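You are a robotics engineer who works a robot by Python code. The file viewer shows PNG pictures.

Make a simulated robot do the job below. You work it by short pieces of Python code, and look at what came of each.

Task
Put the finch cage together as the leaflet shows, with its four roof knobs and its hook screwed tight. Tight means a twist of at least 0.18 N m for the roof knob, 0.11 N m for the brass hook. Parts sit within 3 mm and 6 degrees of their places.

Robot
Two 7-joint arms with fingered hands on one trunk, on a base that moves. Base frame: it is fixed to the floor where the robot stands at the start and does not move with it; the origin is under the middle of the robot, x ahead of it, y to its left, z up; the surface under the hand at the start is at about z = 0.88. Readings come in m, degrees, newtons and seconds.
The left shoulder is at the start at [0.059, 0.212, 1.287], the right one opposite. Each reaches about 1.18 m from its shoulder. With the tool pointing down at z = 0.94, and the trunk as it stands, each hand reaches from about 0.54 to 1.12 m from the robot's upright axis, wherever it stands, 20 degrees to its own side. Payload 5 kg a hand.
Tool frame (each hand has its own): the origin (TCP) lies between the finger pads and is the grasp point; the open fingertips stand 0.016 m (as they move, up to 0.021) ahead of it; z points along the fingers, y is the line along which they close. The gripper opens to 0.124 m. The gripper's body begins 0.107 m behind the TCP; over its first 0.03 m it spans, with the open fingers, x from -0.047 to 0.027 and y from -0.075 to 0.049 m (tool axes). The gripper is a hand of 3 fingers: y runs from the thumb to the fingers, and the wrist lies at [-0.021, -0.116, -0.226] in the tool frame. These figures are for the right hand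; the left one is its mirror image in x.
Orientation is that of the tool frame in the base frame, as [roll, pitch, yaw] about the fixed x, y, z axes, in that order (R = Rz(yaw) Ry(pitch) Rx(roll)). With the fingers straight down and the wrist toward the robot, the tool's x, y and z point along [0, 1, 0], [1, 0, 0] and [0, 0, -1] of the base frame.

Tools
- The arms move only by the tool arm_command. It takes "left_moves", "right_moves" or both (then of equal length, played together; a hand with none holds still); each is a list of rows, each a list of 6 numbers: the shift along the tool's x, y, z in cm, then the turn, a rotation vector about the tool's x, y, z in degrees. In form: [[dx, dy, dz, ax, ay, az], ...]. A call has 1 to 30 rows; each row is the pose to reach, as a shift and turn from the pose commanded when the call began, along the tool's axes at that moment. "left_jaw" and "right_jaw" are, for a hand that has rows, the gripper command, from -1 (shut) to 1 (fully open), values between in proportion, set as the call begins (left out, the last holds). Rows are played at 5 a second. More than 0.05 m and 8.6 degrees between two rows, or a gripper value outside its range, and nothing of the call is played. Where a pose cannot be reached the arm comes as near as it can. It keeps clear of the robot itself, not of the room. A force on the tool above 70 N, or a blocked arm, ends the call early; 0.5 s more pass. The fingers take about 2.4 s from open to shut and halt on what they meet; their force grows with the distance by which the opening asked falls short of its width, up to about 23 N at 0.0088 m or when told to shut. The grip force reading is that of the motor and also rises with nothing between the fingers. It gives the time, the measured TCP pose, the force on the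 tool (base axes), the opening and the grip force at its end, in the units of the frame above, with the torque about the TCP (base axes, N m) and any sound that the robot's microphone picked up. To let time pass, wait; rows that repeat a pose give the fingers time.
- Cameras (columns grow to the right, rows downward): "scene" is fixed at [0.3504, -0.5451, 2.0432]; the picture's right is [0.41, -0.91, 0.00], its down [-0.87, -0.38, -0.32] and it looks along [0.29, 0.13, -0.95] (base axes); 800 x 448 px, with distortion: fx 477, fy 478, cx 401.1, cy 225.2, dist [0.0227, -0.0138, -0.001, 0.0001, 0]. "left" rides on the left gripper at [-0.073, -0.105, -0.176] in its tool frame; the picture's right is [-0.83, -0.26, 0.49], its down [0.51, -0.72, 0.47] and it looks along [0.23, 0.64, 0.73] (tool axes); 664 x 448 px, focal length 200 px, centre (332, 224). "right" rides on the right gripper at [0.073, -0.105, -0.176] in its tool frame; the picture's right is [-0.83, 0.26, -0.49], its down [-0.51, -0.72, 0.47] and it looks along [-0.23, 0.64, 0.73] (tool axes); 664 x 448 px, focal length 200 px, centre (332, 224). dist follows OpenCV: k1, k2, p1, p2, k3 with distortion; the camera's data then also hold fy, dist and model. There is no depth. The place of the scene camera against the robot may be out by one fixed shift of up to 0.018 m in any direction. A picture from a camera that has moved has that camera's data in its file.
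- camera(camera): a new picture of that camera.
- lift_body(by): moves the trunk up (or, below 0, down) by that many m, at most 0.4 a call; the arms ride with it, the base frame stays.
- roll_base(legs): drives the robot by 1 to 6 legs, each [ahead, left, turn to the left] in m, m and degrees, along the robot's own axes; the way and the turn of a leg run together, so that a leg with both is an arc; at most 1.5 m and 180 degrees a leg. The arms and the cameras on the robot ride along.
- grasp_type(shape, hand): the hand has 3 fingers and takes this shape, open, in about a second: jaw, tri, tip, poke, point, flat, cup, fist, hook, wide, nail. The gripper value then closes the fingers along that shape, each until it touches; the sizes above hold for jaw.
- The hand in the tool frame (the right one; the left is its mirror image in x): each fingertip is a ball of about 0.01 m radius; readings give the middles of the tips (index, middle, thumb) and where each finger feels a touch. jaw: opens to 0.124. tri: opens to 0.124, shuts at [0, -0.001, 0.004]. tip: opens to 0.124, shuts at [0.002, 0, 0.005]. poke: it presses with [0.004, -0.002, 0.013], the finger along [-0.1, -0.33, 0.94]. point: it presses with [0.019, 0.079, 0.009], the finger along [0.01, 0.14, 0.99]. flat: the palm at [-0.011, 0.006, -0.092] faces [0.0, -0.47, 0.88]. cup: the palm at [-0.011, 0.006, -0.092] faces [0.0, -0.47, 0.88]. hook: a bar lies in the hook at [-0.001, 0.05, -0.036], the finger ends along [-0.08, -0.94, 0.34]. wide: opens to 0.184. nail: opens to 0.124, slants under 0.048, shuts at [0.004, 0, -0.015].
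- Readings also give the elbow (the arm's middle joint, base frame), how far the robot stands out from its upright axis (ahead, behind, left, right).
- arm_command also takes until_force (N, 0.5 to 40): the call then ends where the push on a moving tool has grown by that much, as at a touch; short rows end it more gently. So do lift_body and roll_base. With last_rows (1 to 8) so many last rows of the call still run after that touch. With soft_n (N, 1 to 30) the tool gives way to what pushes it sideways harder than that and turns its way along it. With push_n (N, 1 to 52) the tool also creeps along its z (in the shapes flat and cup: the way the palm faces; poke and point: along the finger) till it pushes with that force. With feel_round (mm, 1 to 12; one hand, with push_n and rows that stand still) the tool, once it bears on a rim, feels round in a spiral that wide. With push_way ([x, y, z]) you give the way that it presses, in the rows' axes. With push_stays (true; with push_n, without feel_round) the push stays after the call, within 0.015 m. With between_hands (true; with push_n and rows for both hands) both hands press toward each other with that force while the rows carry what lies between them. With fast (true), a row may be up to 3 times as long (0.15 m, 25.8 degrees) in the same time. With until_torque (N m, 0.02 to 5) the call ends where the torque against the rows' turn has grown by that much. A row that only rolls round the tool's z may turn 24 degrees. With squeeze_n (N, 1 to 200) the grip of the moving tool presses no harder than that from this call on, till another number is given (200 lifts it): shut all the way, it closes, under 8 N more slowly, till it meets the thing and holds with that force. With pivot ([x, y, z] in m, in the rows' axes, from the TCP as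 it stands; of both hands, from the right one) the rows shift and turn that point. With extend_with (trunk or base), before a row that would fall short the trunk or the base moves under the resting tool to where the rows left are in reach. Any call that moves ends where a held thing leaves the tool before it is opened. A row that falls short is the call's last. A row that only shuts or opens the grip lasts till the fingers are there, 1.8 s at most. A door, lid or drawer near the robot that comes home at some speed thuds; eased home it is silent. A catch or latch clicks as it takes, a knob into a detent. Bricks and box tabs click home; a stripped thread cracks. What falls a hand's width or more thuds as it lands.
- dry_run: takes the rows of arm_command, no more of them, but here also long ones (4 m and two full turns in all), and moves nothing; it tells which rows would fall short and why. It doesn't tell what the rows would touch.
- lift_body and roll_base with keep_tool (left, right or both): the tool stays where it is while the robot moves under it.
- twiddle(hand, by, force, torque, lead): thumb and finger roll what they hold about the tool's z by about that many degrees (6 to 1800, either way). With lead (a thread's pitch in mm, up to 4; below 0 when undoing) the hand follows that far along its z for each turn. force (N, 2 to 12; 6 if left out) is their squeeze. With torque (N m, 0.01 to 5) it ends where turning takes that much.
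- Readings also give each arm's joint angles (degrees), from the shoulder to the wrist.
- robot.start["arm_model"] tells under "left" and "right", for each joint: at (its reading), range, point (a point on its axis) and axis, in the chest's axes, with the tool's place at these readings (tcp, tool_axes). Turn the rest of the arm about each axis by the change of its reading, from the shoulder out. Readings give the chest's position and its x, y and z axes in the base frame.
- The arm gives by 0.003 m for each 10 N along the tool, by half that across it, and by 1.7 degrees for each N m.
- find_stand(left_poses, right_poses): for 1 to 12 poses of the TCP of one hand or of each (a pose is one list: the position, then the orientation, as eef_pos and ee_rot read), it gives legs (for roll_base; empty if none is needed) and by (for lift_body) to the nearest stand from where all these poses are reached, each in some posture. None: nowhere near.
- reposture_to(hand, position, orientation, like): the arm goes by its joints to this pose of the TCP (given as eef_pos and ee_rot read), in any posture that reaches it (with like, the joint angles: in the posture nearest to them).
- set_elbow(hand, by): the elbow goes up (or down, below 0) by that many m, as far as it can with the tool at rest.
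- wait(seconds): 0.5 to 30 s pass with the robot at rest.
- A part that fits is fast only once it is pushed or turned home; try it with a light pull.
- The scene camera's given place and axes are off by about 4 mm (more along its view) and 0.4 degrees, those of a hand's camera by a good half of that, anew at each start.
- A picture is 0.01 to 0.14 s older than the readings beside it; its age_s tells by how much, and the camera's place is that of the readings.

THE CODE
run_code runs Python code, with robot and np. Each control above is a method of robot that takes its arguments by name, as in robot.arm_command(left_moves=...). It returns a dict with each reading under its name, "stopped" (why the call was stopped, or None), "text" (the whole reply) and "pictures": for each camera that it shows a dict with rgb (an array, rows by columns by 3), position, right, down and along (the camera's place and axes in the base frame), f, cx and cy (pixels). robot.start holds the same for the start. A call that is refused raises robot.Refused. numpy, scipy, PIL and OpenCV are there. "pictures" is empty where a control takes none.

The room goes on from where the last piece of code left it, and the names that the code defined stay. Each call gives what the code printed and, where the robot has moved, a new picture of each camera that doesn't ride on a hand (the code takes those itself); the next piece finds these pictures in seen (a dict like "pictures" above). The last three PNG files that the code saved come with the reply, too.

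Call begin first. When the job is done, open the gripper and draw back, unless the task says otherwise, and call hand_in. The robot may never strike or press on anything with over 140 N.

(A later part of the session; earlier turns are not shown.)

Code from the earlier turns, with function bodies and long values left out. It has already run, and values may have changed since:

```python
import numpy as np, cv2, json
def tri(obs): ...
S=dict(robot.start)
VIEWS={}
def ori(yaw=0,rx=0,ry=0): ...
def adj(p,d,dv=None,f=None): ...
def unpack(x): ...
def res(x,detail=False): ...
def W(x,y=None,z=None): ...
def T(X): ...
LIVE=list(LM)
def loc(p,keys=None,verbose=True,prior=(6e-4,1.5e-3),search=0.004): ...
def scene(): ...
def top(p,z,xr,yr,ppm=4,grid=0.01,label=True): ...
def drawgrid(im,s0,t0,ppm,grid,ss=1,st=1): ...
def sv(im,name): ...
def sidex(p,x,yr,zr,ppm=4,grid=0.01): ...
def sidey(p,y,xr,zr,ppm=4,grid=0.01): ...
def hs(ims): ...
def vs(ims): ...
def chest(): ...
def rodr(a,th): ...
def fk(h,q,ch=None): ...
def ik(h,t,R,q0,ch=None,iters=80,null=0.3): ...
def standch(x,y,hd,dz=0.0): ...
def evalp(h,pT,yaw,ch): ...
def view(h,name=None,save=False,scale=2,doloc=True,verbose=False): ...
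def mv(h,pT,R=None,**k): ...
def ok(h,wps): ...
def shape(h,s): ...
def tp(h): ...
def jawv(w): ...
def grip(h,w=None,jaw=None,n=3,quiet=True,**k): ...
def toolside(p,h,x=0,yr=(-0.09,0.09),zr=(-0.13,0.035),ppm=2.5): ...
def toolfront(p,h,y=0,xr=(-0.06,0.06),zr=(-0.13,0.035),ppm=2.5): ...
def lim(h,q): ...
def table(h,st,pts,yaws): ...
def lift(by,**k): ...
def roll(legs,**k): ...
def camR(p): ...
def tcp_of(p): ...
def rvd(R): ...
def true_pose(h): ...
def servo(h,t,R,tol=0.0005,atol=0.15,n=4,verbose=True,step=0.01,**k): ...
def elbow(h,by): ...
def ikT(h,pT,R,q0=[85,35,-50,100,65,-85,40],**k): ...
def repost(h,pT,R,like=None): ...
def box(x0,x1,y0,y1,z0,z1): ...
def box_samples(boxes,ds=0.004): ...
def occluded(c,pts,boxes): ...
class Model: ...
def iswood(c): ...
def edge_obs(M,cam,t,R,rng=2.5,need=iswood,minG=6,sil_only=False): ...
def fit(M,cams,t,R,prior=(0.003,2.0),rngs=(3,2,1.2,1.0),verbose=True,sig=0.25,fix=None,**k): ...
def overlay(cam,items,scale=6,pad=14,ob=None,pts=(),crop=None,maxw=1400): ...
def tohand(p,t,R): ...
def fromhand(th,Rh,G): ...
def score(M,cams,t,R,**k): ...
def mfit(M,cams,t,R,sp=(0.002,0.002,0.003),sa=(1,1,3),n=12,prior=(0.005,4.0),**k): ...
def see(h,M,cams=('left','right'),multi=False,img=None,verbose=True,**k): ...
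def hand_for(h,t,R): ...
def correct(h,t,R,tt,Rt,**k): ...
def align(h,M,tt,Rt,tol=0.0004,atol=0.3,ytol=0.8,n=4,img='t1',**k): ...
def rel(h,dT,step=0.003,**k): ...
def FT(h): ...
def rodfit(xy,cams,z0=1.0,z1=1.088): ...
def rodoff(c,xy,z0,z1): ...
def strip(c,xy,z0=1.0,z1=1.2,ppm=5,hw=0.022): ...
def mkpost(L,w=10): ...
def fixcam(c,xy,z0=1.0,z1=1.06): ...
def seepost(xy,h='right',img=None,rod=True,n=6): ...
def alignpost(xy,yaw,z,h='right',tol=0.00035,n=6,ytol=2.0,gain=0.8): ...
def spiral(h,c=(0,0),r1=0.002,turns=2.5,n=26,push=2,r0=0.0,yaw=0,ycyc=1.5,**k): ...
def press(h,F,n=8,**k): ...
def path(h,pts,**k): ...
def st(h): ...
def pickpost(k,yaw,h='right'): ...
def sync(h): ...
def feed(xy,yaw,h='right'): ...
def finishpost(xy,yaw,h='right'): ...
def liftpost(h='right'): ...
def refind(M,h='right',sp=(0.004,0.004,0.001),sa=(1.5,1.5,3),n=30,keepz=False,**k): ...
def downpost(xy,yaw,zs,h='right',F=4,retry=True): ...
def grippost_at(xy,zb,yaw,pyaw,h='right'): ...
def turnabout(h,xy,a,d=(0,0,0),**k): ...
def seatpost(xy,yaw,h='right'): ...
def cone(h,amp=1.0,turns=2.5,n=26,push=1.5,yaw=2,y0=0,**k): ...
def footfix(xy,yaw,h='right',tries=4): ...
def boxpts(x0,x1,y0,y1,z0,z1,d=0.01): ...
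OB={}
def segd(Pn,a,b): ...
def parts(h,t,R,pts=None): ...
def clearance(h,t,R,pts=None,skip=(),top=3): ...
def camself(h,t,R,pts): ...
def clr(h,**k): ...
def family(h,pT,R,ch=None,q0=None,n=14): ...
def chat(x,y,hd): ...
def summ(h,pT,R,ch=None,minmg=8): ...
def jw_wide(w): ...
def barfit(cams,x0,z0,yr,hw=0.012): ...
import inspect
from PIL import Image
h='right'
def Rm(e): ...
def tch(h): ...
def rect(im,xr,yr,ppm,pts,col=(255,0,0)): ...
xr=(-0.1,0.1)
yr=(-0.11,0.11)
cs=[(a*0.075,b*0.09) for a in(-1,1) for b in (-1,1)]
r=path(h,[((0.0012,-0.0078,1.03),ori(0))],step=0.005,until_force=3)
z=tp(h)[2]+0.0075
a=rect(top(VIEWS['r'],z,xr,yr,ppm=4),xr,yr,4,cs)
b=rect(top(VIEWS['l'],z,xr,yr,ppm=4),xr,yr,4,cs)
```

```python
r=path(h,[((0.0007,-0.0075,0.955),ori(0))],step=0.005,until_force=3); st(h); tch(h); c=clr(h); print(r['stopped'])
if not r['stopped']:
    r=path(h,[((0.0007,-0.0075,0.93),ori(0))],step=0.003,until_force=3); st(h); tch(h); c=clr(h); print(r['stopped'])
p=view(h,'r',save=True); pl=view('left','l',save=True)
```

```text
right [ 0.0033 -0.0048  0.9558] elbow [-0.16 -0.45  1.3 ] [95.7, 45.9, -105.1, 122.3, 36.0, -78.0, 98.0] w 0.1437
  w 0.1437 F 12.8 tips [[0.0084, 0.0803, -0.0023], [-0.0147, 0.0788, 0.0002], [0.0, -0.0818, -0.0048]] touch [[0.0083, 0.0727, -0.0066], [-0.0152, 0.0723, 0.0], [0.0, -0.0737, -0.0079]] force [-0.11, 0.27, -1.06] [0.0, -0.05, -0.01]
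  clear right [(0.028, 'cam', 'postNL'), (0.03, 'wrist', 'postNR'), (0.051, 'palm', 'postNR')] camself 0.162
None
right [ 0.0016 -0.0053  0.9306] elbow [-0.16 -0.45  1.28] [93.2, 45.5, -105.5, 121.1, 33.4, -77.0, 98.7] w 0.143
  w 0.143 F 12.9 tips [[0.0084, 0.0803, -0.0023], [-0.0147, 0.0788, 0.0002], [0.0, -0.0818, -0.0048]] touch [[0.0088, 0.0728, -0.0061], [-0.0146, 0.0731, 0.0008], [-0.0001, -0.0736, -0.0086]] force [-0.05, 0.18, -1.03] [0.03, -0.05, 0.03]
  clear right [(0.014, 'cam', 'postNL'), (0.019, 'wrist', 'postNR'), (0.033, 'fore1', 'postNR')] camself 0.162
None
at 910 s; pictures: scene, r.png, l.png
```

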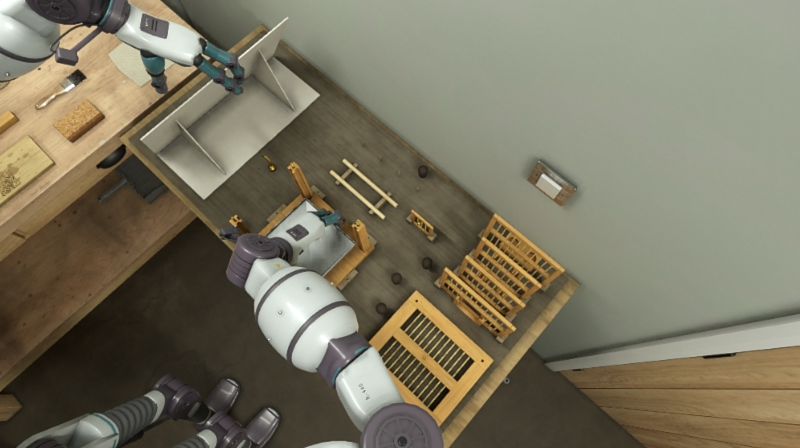

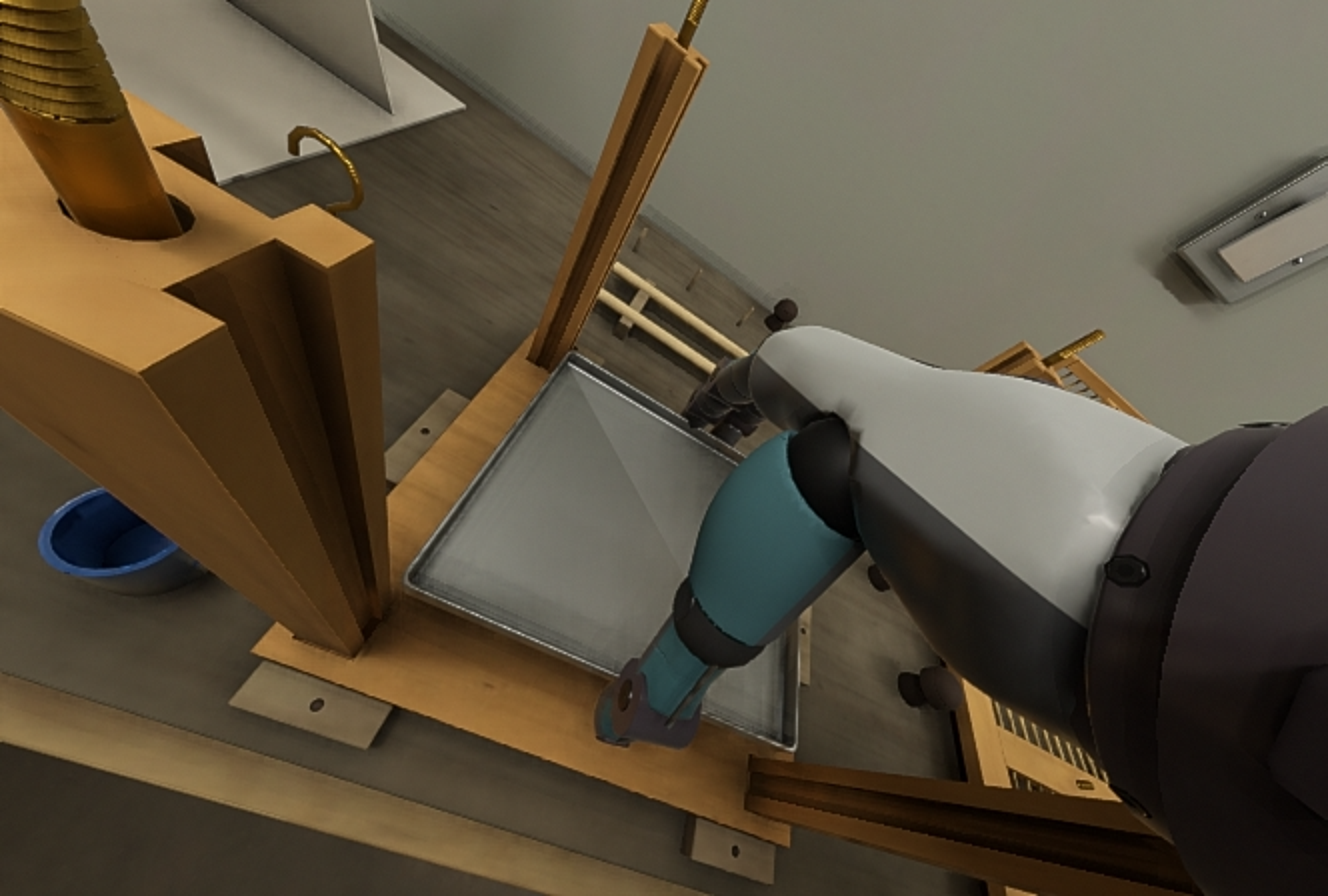

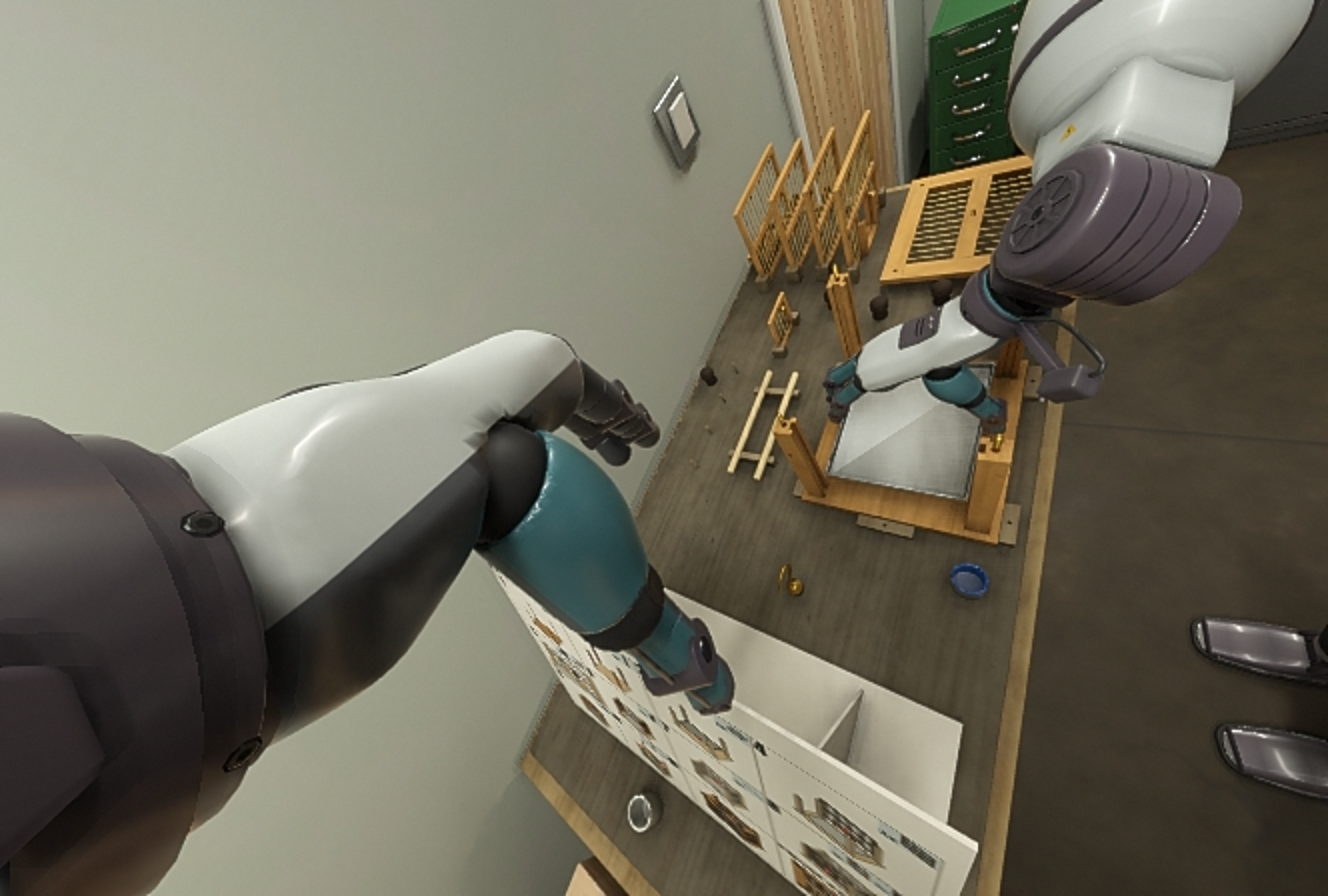

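```python
sync(h)
r=path(h,[((0.0008,-0.0072,0.924),ori(0))],step=0.003,until_force=3); st(h)
z=tp(h)[2]+0.0075
p=view(h,'r')
a=rect(top(VIEWS['r'],z,xr,yr,ppm=4),xr,yr,4,cs)
r=rel(h,(0,0,-0.012),step=0.0015,until_force=2.5); st(h); tch(h); print(r['stopped'])
z=tp(h)[2]+0.0075
p=view(h,'r')
b=rect(top(VIEWS['r'],z,xr,yr,ppm=4),xr,yr,4,cs)
Image.fromarray(np.hstack([a,b])).save('a.png')
```

```text
right [-0.0001 -0.008   0.9247] elbow [-0.16 -0.45  1.28] [93.5, 45.5, -106.3, 120.6, 33.9, -76.1, 98.7] w 0.1441
t=915.6 stop=stopped in row 8 (right hand): the force on the tool changed by as much as was asked; the commanded pose now lies on the row's line, as far along as the tool got pos=[0.5474, -0.208, 0.9164] rot=[-179.9, -0.3, 71.5] F=[0.1, -0.9, 0.9] T=[-0.06, -0.14, 0.01] w=0.1436 gf=14.2
   > right_touch: [[0.0083, 0.0729, -0.0064], [-0.0148, 0.0749, 0.0017], [0.0006, -0.0738, -0.0086]]
   > right joints allow a turn about the tool's z of: [90.0, -60.0]
   > stopped in row 8 (right hand): the force on the tool changed by as much as was asked; the commanded pose now lies on the row's line, as far along as the tool got
   err [-0.1 -1.3  4.4] [ 0.32 -0.   -0.02]
right [ 0.0011 -0.0084  0.9164] elbow [-0.16 -0.45  1.27] [92.6, 45.3, -106.3, 120.3, 32.8, -76.1, 99.0] w 0.1436
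  w 0.1436 F 14.2 tips [[0.0082, 0.0809, -0.0024], [-0.0163, 0.0813, -0.0001], [-0.0003, -0.0822, -0.0035]] touch [[0.0083, 0.0729, -0.0064], [-0.0148, 0.0749, 0.0017], [0.0006, -0.0738, -0.0086]] force None [-0.06, -0.14, 0.01]
stopped in row 8 (right hand): the force on the tool changed by as much as was asked; the commanded pose now lies on the row's line, as far along as the tool got
at 916 s; pictures: scene, a.png
```

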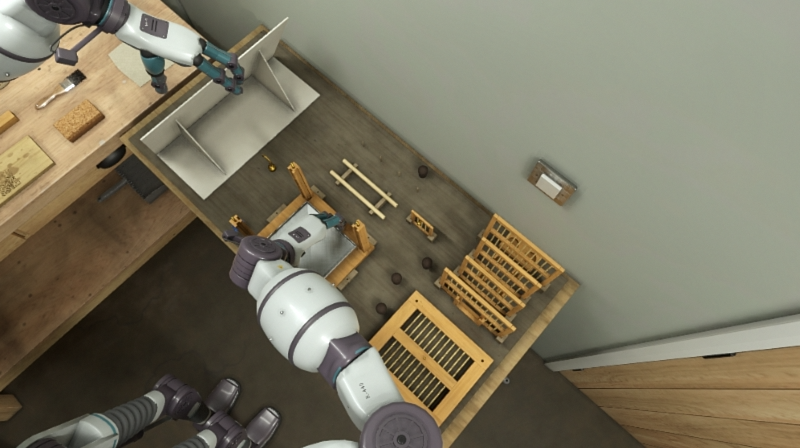

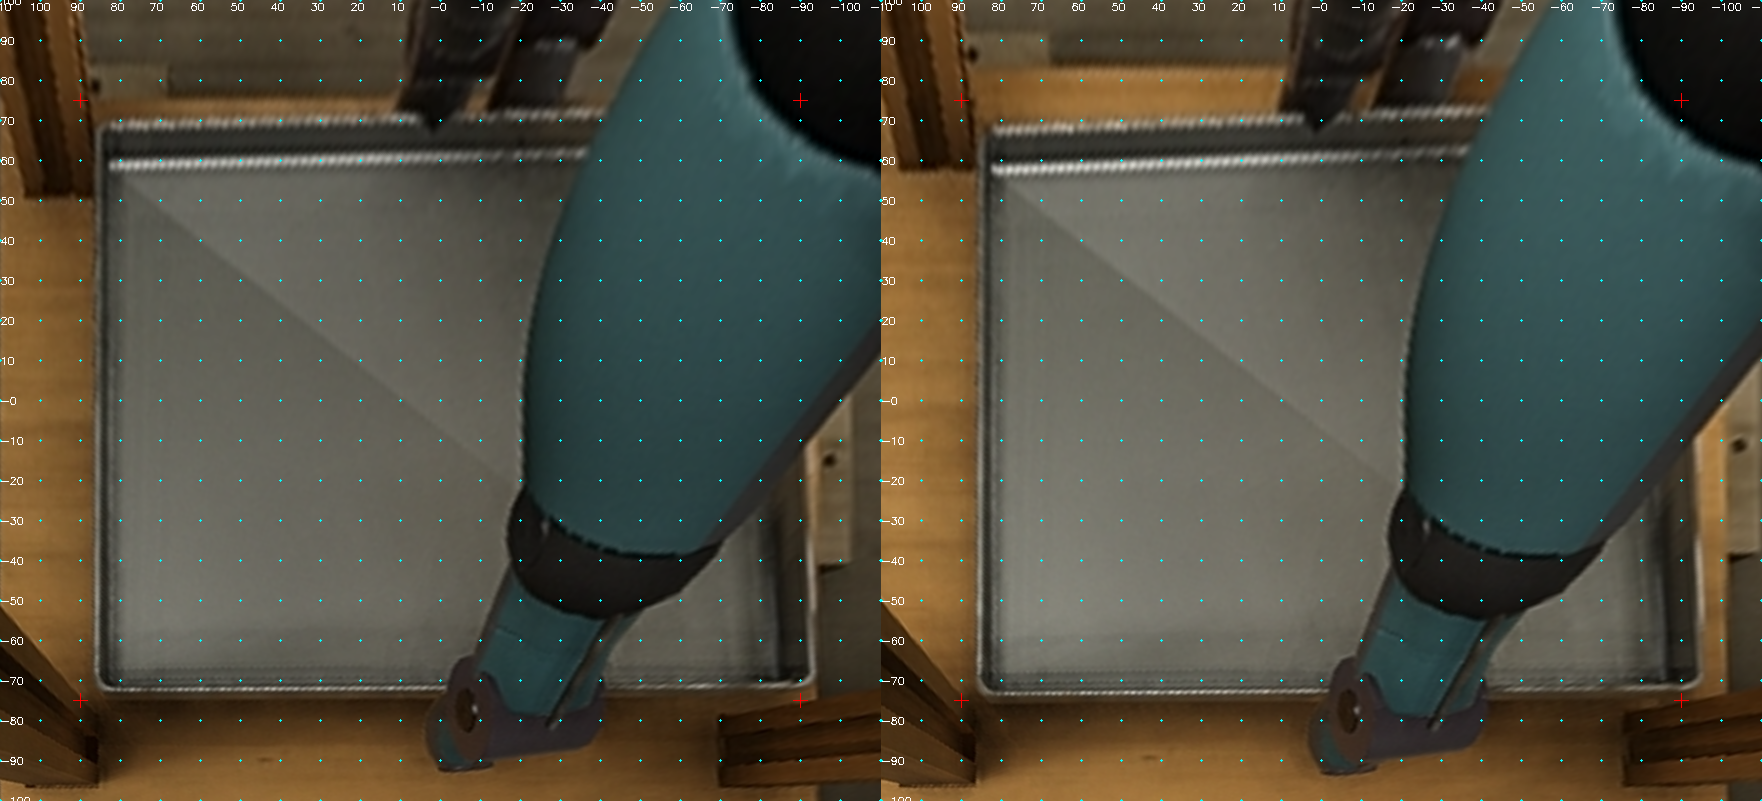

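```python
sync(h)
r=rel(h,(-0.0002,0.0021,0.001),step=0.0015,hold=2,quiet=True); st(h)
r=grip(h,jaw=jw_wide(0.149),n=4); tch(h)
r=grip(h,jaw=jw_wide(0.158),n=4); tch(h)
sync(h); r=rel(h,(0,-0.002,0.06),step=0.006,hold=2,quiet=True,until_force=4); st(h); tch(h)
p=view(h,'r'); pl=view('left','l')
z=0.9185
a=rect(top(VIEWS['r'],z,xr,yr,ppm=4),xr,yr,4,cs); b=rect(top(VIEWS['l'],z,xr,yr,ppm=4),xr,yr,4,cs)
Image.fromarray(np.hstack([a,b])).save('a.png')
```

```text
right [-0.0007 -0.0072  0.9166] elbow [-0.16 -0.45  1.28] [92.6, 45.1, -106.2, 120.2, 33.2, -76.2, 99.0] w 0.145
  w 0.1484 F 0.1 tips [[0.0085, 0.0844, -0.0044], [-0.0152, 0.0843, -0.0031], [0.0008, -0.0863, -0.004]] touch None force [0.28, -0.04, -0.06] [0.01, 0.01, -0.02]
  w 0.1582 F 0.1 tips [[0.0091, 0.0881, -0.0074], [-0.0159, 0.0878, -0.0057], [0.0002, -0.0894, -0.0074]] touch None force [0.09, 0.0, -0.17] [-0.02, 0.01, 0.02]
right [-0.0002 -0.0082  0.9785] elbow [-0.16 -0.46  1.31] [97.0, 46.8, -103.4, 123.4, 39.0, -79.0, 96.4] w 0.1582
  w 0.1582 F 0.0 tips [[0.0091, 0.0881, -0.0074], [-0.0159, 0.0878, -0.0057], [0.0002, -0.0894, -0.0074]] touch None force [-0.42, 0.06, 0.55] [0.0, -0.04, -0.01]
at 926 s; pictures: scene, a.png
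```

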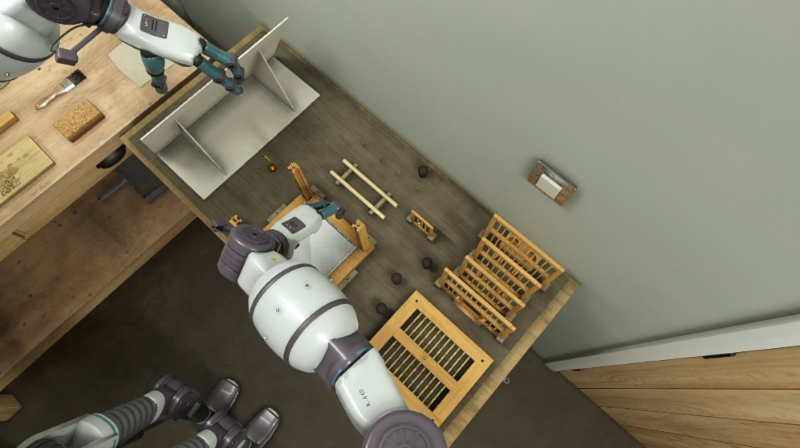

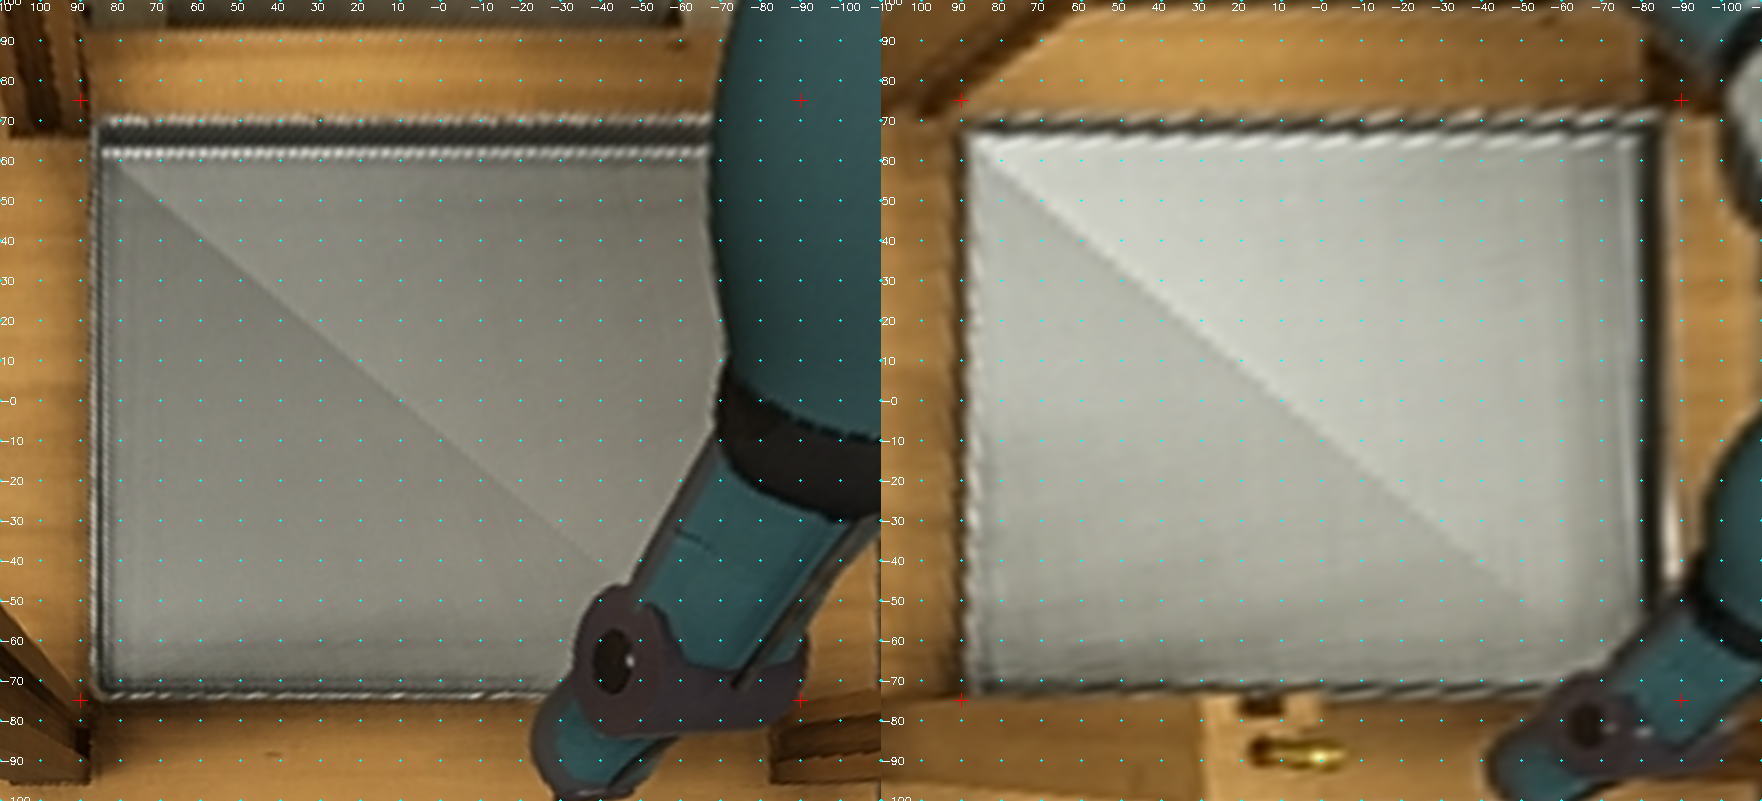

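```python
r=path(h,[((0,-0.008,1.15),ori(0))],step=0.02)
shape('right','jaw')
sync(h)
r=path(h,[((0.10,-0.12,1.15),ori(20))],step=0.02); st(h)
p=view(h,'t1',save=True)
z=0.9185
a=rect(top(VIEWS['t1'],z,xr,yr,ppm=4),xr,yr,4,cs); b=rect(top(scene(),z,xr,yr,ppm=4),xr,yr,4,cs)
Image.fromarray(np.hstack([a,b])).save('a.png'); print(T(p['position']),p['nloc'])
```

```text
right [ 0.1012 -0.1211  1.1489] elbow [-0.24 -0.55  1.38] [109.2, 61.8, -94.8, 114.1, 65.7, -62.9, 49.0] w 0.1172
[-0.0225 -0.0875  1.323 ] 7
at 935 s; pictures: scene, t1.png, a.png
```

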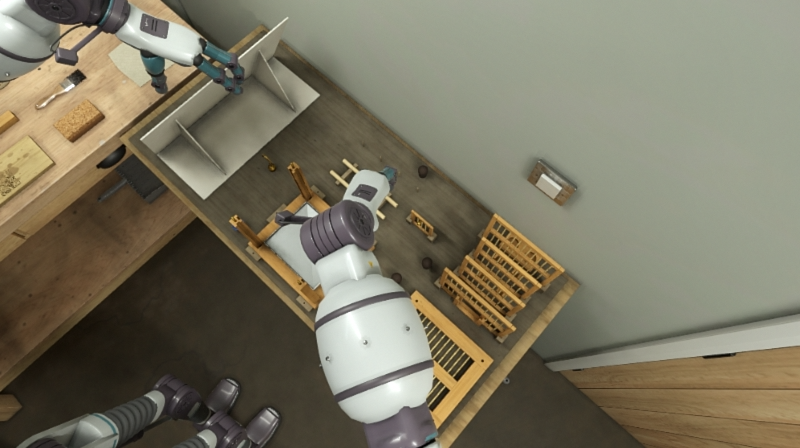

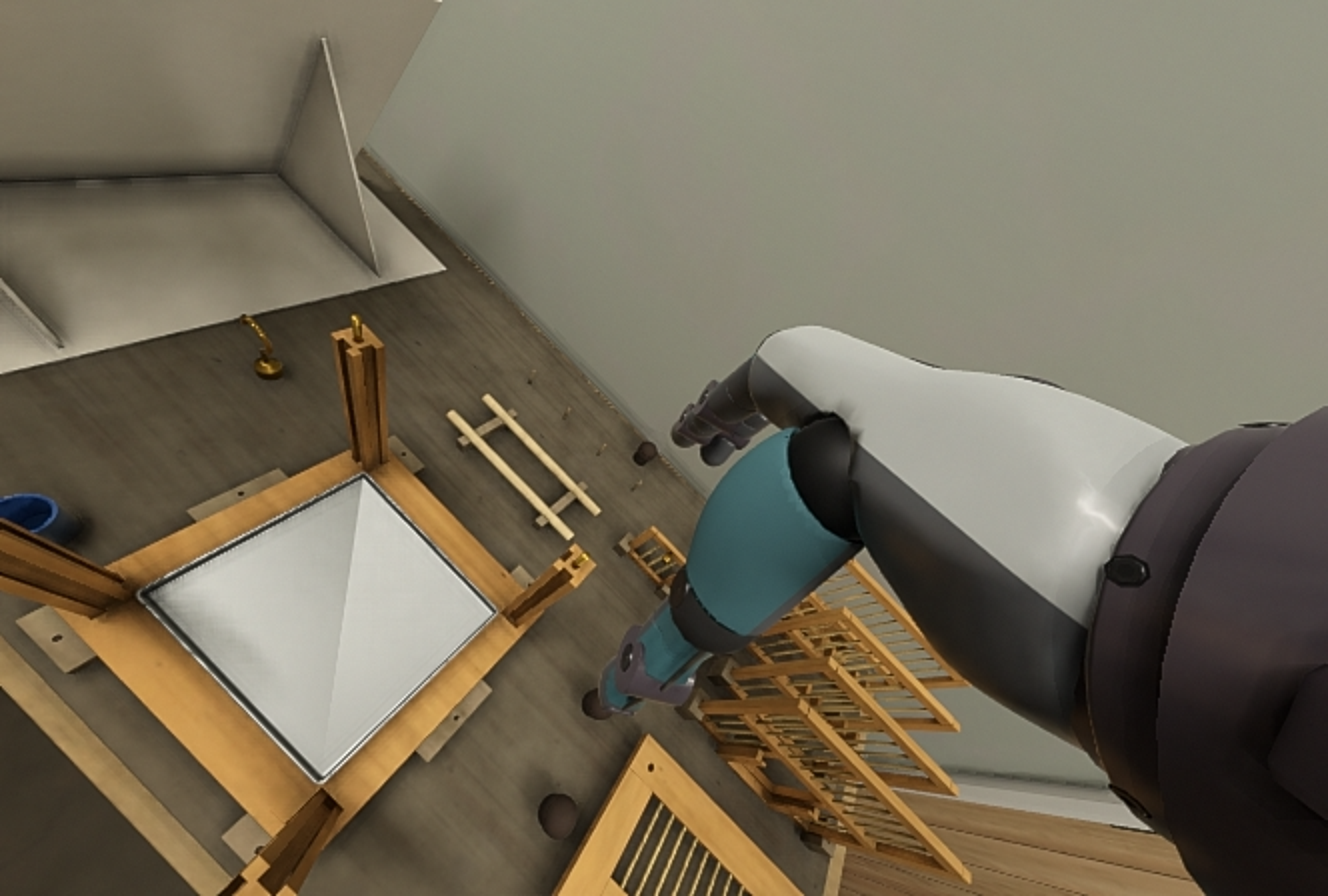

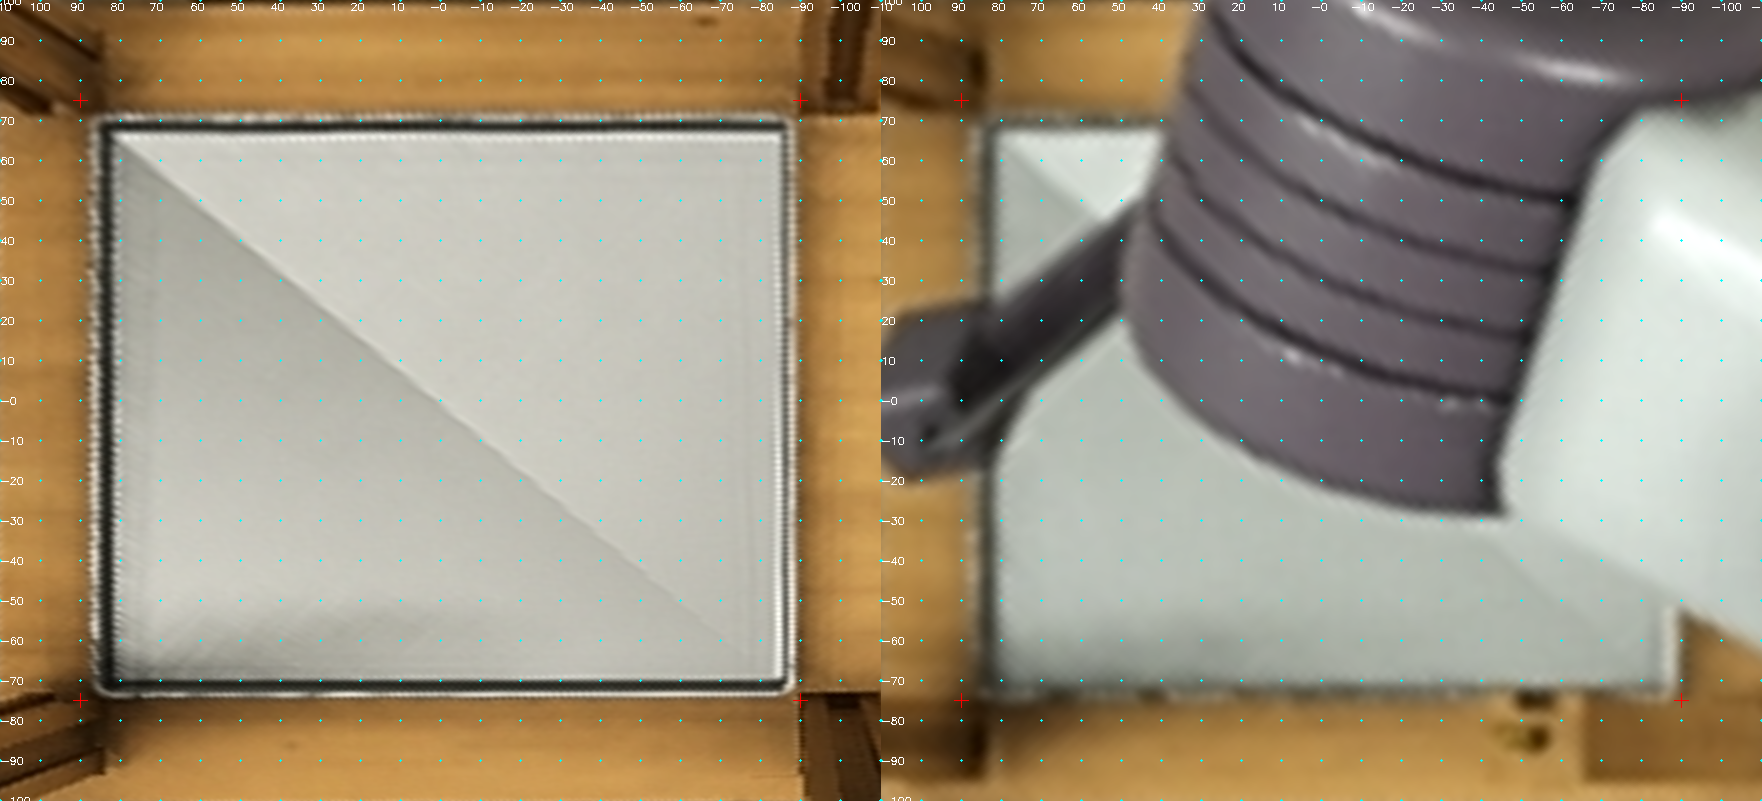

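```python
print([ (j['range']) for j in robot.start['arm_model']['right']['joints']] if 'joints' in robot.start['arm_model']['right'] else robot.start['arm_model']['right'])
print({k:(v.min(0).round(3),v.max(0).round(3)) for k,v in OB.items()})
print(LIVE)
```

```text
{'at': [8.09, 62.41, 49.91, 132.74, 74.31, -97.68, 20.14], 'range': [[-66.0, 170.0], [-23.0, 147.0], [-147.0, 147.0], [2.0, 144.0], [-164.0, 164.0], [-115.0, 115.0], [-172.0, 172.0]], 'point': [[0.02, -0.128, 0.0], [0.02, -0.2117, 0.0], [0.0293, -0.3389, -0.0658], [0.0707, -0.6485, -0.192], [0.1356, -0.6322, -0.0625], [0.2419, -0.5298, 0.199], [0.2894, -0.5298, 0.1713]], 'axis': [[0.0, -1.0, 0.0], [-0.99, 0.0, -0.1408], [0.0652, -0.8863, -0.4585], [-0.8377, -0.2983, 0.4574], [0.3539, 0.3413, 0.8708], [0.1738, -0.9388, 0.2973], [0.8634, 0.0001, -0.5045]], 'slides': [False, False, False, False, False, False, False], 'tcp': [0.4357, -0.5084, 0.0357], 'tool_axes': [[-0.0001, 1.0, 0.0], [0.9225, 0.0, 0.3859], [0.3859, 0.0, -0.9225]]}
{'postNL': (array([-0.095,  0.09 ,  0.907]), array([-0.075,  0.11 ,  1.096])), 'postNR': (array([-0.095, -0.11 ,  0.907]), array([-0.075, -0.09 ,  1.096])), 'postFL': (array([0.075, 0.09 , 0.907]), array([0.095, 0.11 , 1.096])), 'postFR': (array([ 0.075, -0.11 ,  0.907]), array([ 0.095, -0.09 ,  1.096])), 'leaflet': (array([-0.099,  0.344,  0.899]), array([0.332, 0.489, 1.163])), 'gusset': (array([-0.02 ,  0.305,  0.896]), array([0.236, 0.375, 1.086])), 'switch': (array([ 0.36 , -0.392,  1.146]), array([ 0.376, -0.305,  1.235])), 'back': (array([ 0.297, -0.482,  0.895]), array([ 0.304, -0.296,  1.06 ])), 'side2': (array([ 0.241, -0.466,  0.895]), array([ 0.248, -0.312,  1.06 ])), 'side1': (array([ 0.188, -0.466,  0.895]), array([ 0.195, -0.312,  1.06 ])), 'front': (array([ 0.14 , -0.482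,  0.895]), array([ 0.147, -0.296,  1.06 ]))}
['A', 'B', 'C', 'D', 'E', 'F', 'H1', 'H2', 'H3', 'H4']
at 935 s; pictures: none, as the robot has not moved
```

```python
sync(h)
r=path(h,[((0.16,-0.24,1.13),ori(-20))],step=0.02); st(h); clr(h)
p=view(h,'k1',save=True); print(p['nloc'],T(p['position']))
```

```text
right [ 0.1601 -0.2384  1.1287] elbow [-0.24 -0.56  1.37] [109.0, 62.5, -96.8, 107.1, 55.9, -78.5, 78.7] w 0.1172
  clear right [(0.15, 'palm', 'front'), (0.151, 'palm', 'side1'), (0.151, 'palm', 'switch')] camself 0.157
3 [ 0.0862 -0.1343  1.3034]
at 939 s; pictures: scene, k1.png
```

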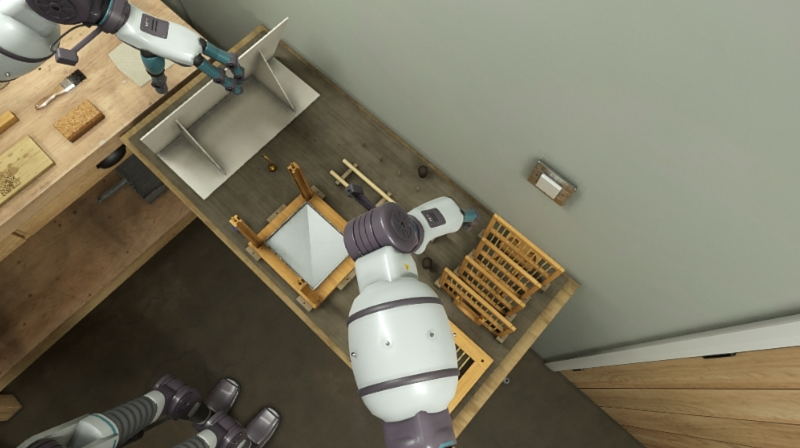

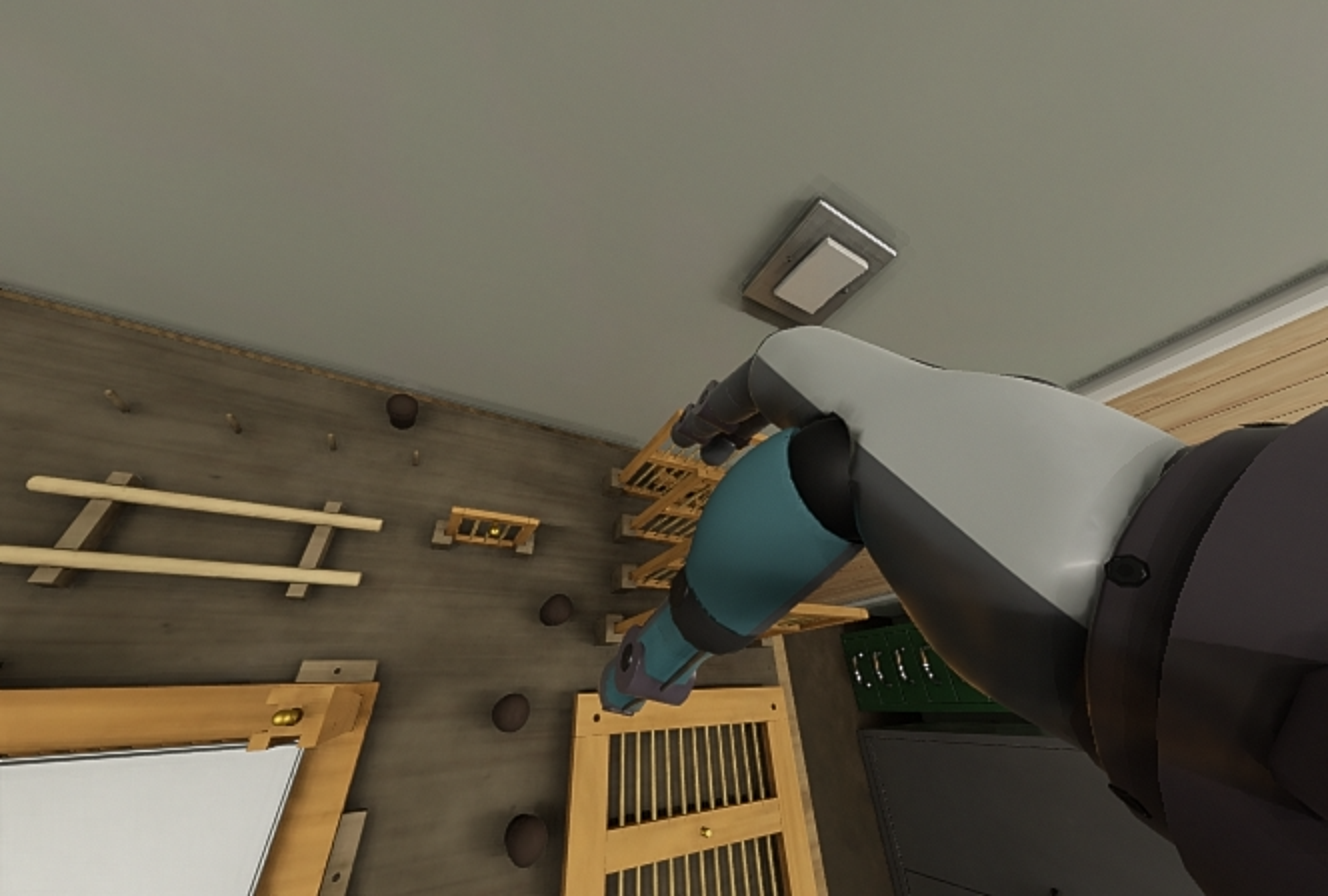

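```python
for pT,yw in [((0.17,-0.52,1.12),10),((0.28,-0.54,1.10),50)]:
    print(summ(h,pT,ori(yw)))
r=path(h,[((0.17,-0.52,1.13),ori(10))],step=0.025); st(h); clr(h)
p=view(h,'k2',save=True); print(p.get('nloc'),T(p['position']))
r=path(h,[((0.26,-0.55,1.11),ori(55))],step=0.025); st(h); clr(h)
p=view(h,'k3',save=True); print(p.get('nloc'),T(p['position']))
```

```text
elbow z 1.06..1.4 best (1.32, 57, 4, (0.14, 'palm', 'side1'), 0.096)
elbow z 1.35..1.39 best (1.35, 32, 4, (np.float64(0.041), 'palm', 'wall'), 0.002)
right [ 0.172  -0.5186  1.1313] elbow [-0.37 -0.64  1.36] [106.5, 81.0, -93.9, 86.4, 86.8, -53.1, 6.3] w 0.1172
  clear right [(np.float64(0.146), 'palm', 'wall'), (0.15, 'palm', 'side1'), (0.153, 'palm', 'front')] camself 0.099
3 [ 0.0549 -0.4642  1.3057]
right [ 0.2614 -0.5481  1.1102] elbow [-0.21 -0.53  1.34] [100.6, 57.2, -86.5, 35.2, 122.9, -76.3, -71.9] w 0.1172
  clear right [(np.float64(0.06), 'palm', 'wall'), (np.float64(0.089), 'wrist', 'wall'), (np.float64(0.112), 'fore1', 'wall')] camself -0.009
7 [ 0.1423 -0.5907  1.2856]
at 948 s; pictures: scene, k2.png, k3.png
```

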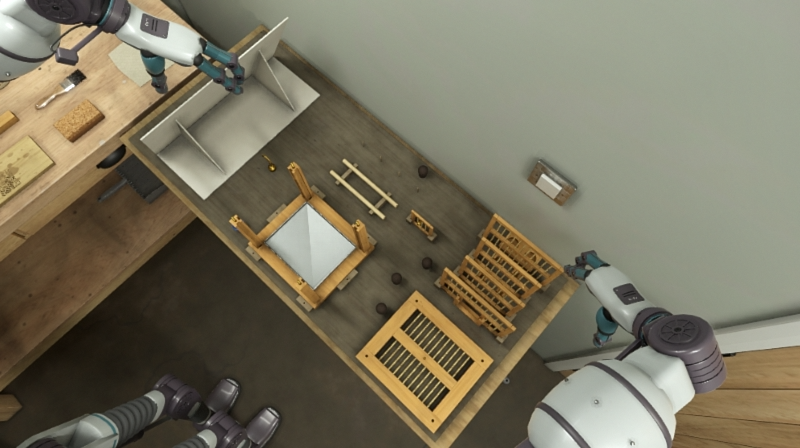

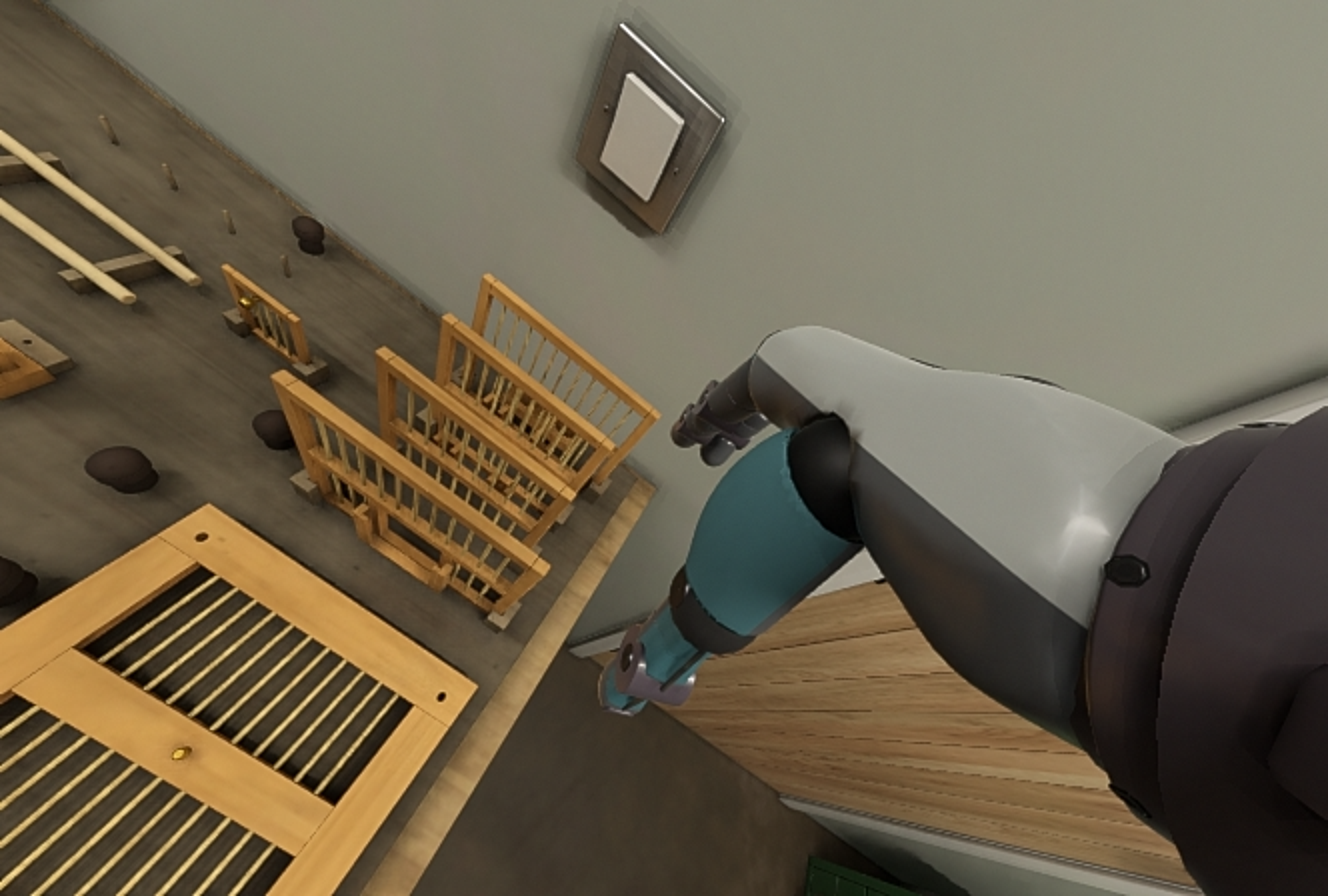

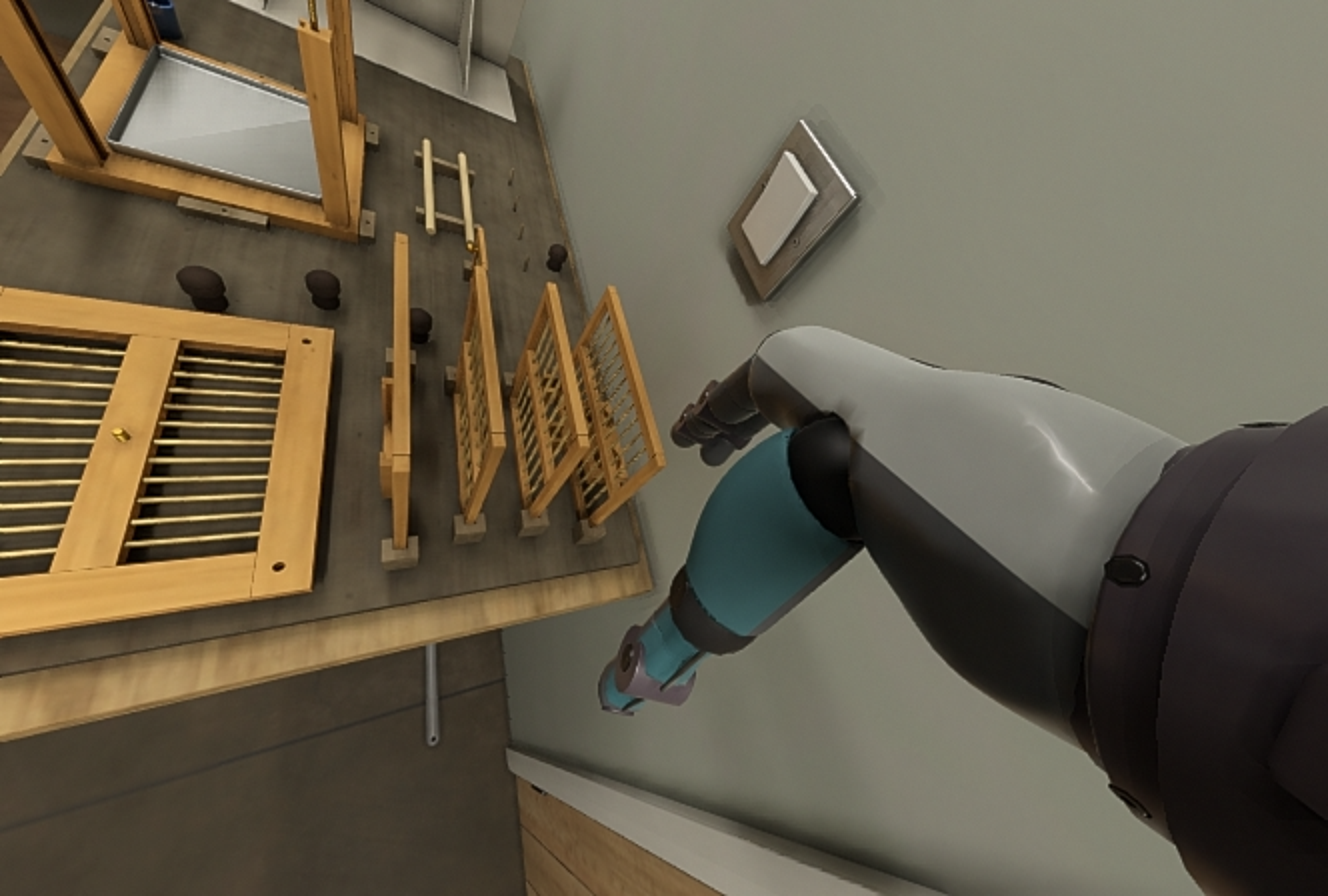

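```python
r=path(h,[((0.17,-0.52,1.13),ori(10))],step=0.025); st(h)
xr2=(0.12,0.33); yr2=(-0.5,-0.28)
ims=[top(VIEWS[k],1.058,xr2,yr2,ppm=3) for k in('k2','k3','t1')]
Image.fromarray(np.hstack(ims)).save('a.png')
ims=[sidex(VIEWS['k2'],0.297,(-0.5,-0.28),(0.885,1.075),ppm=4),sidex(VIEWS['k2'],0.14,(-0.5,-0.28),(0.885,1.075),ppm=4)]
Image.fromarray(np.hstack(ims)).save('b.png')
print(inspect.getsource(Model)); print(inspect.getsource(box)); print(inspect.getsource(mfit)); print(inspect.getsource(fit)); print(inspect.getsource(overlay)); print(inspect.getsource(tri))
```

```text
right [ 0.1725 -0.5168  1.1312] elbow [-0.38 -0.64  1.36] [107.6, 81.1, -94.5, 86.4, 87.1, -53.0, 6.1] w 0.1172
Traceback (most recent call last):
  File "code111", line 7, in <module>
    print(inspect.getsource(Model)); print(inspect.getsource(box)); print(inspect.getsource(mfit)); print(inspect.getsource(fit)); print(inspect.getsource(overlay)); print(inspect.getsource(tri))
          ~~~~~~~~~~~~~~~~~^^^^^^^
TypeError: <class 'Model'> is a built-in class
at 953 s; pictures: scene, a.png, b.png
```

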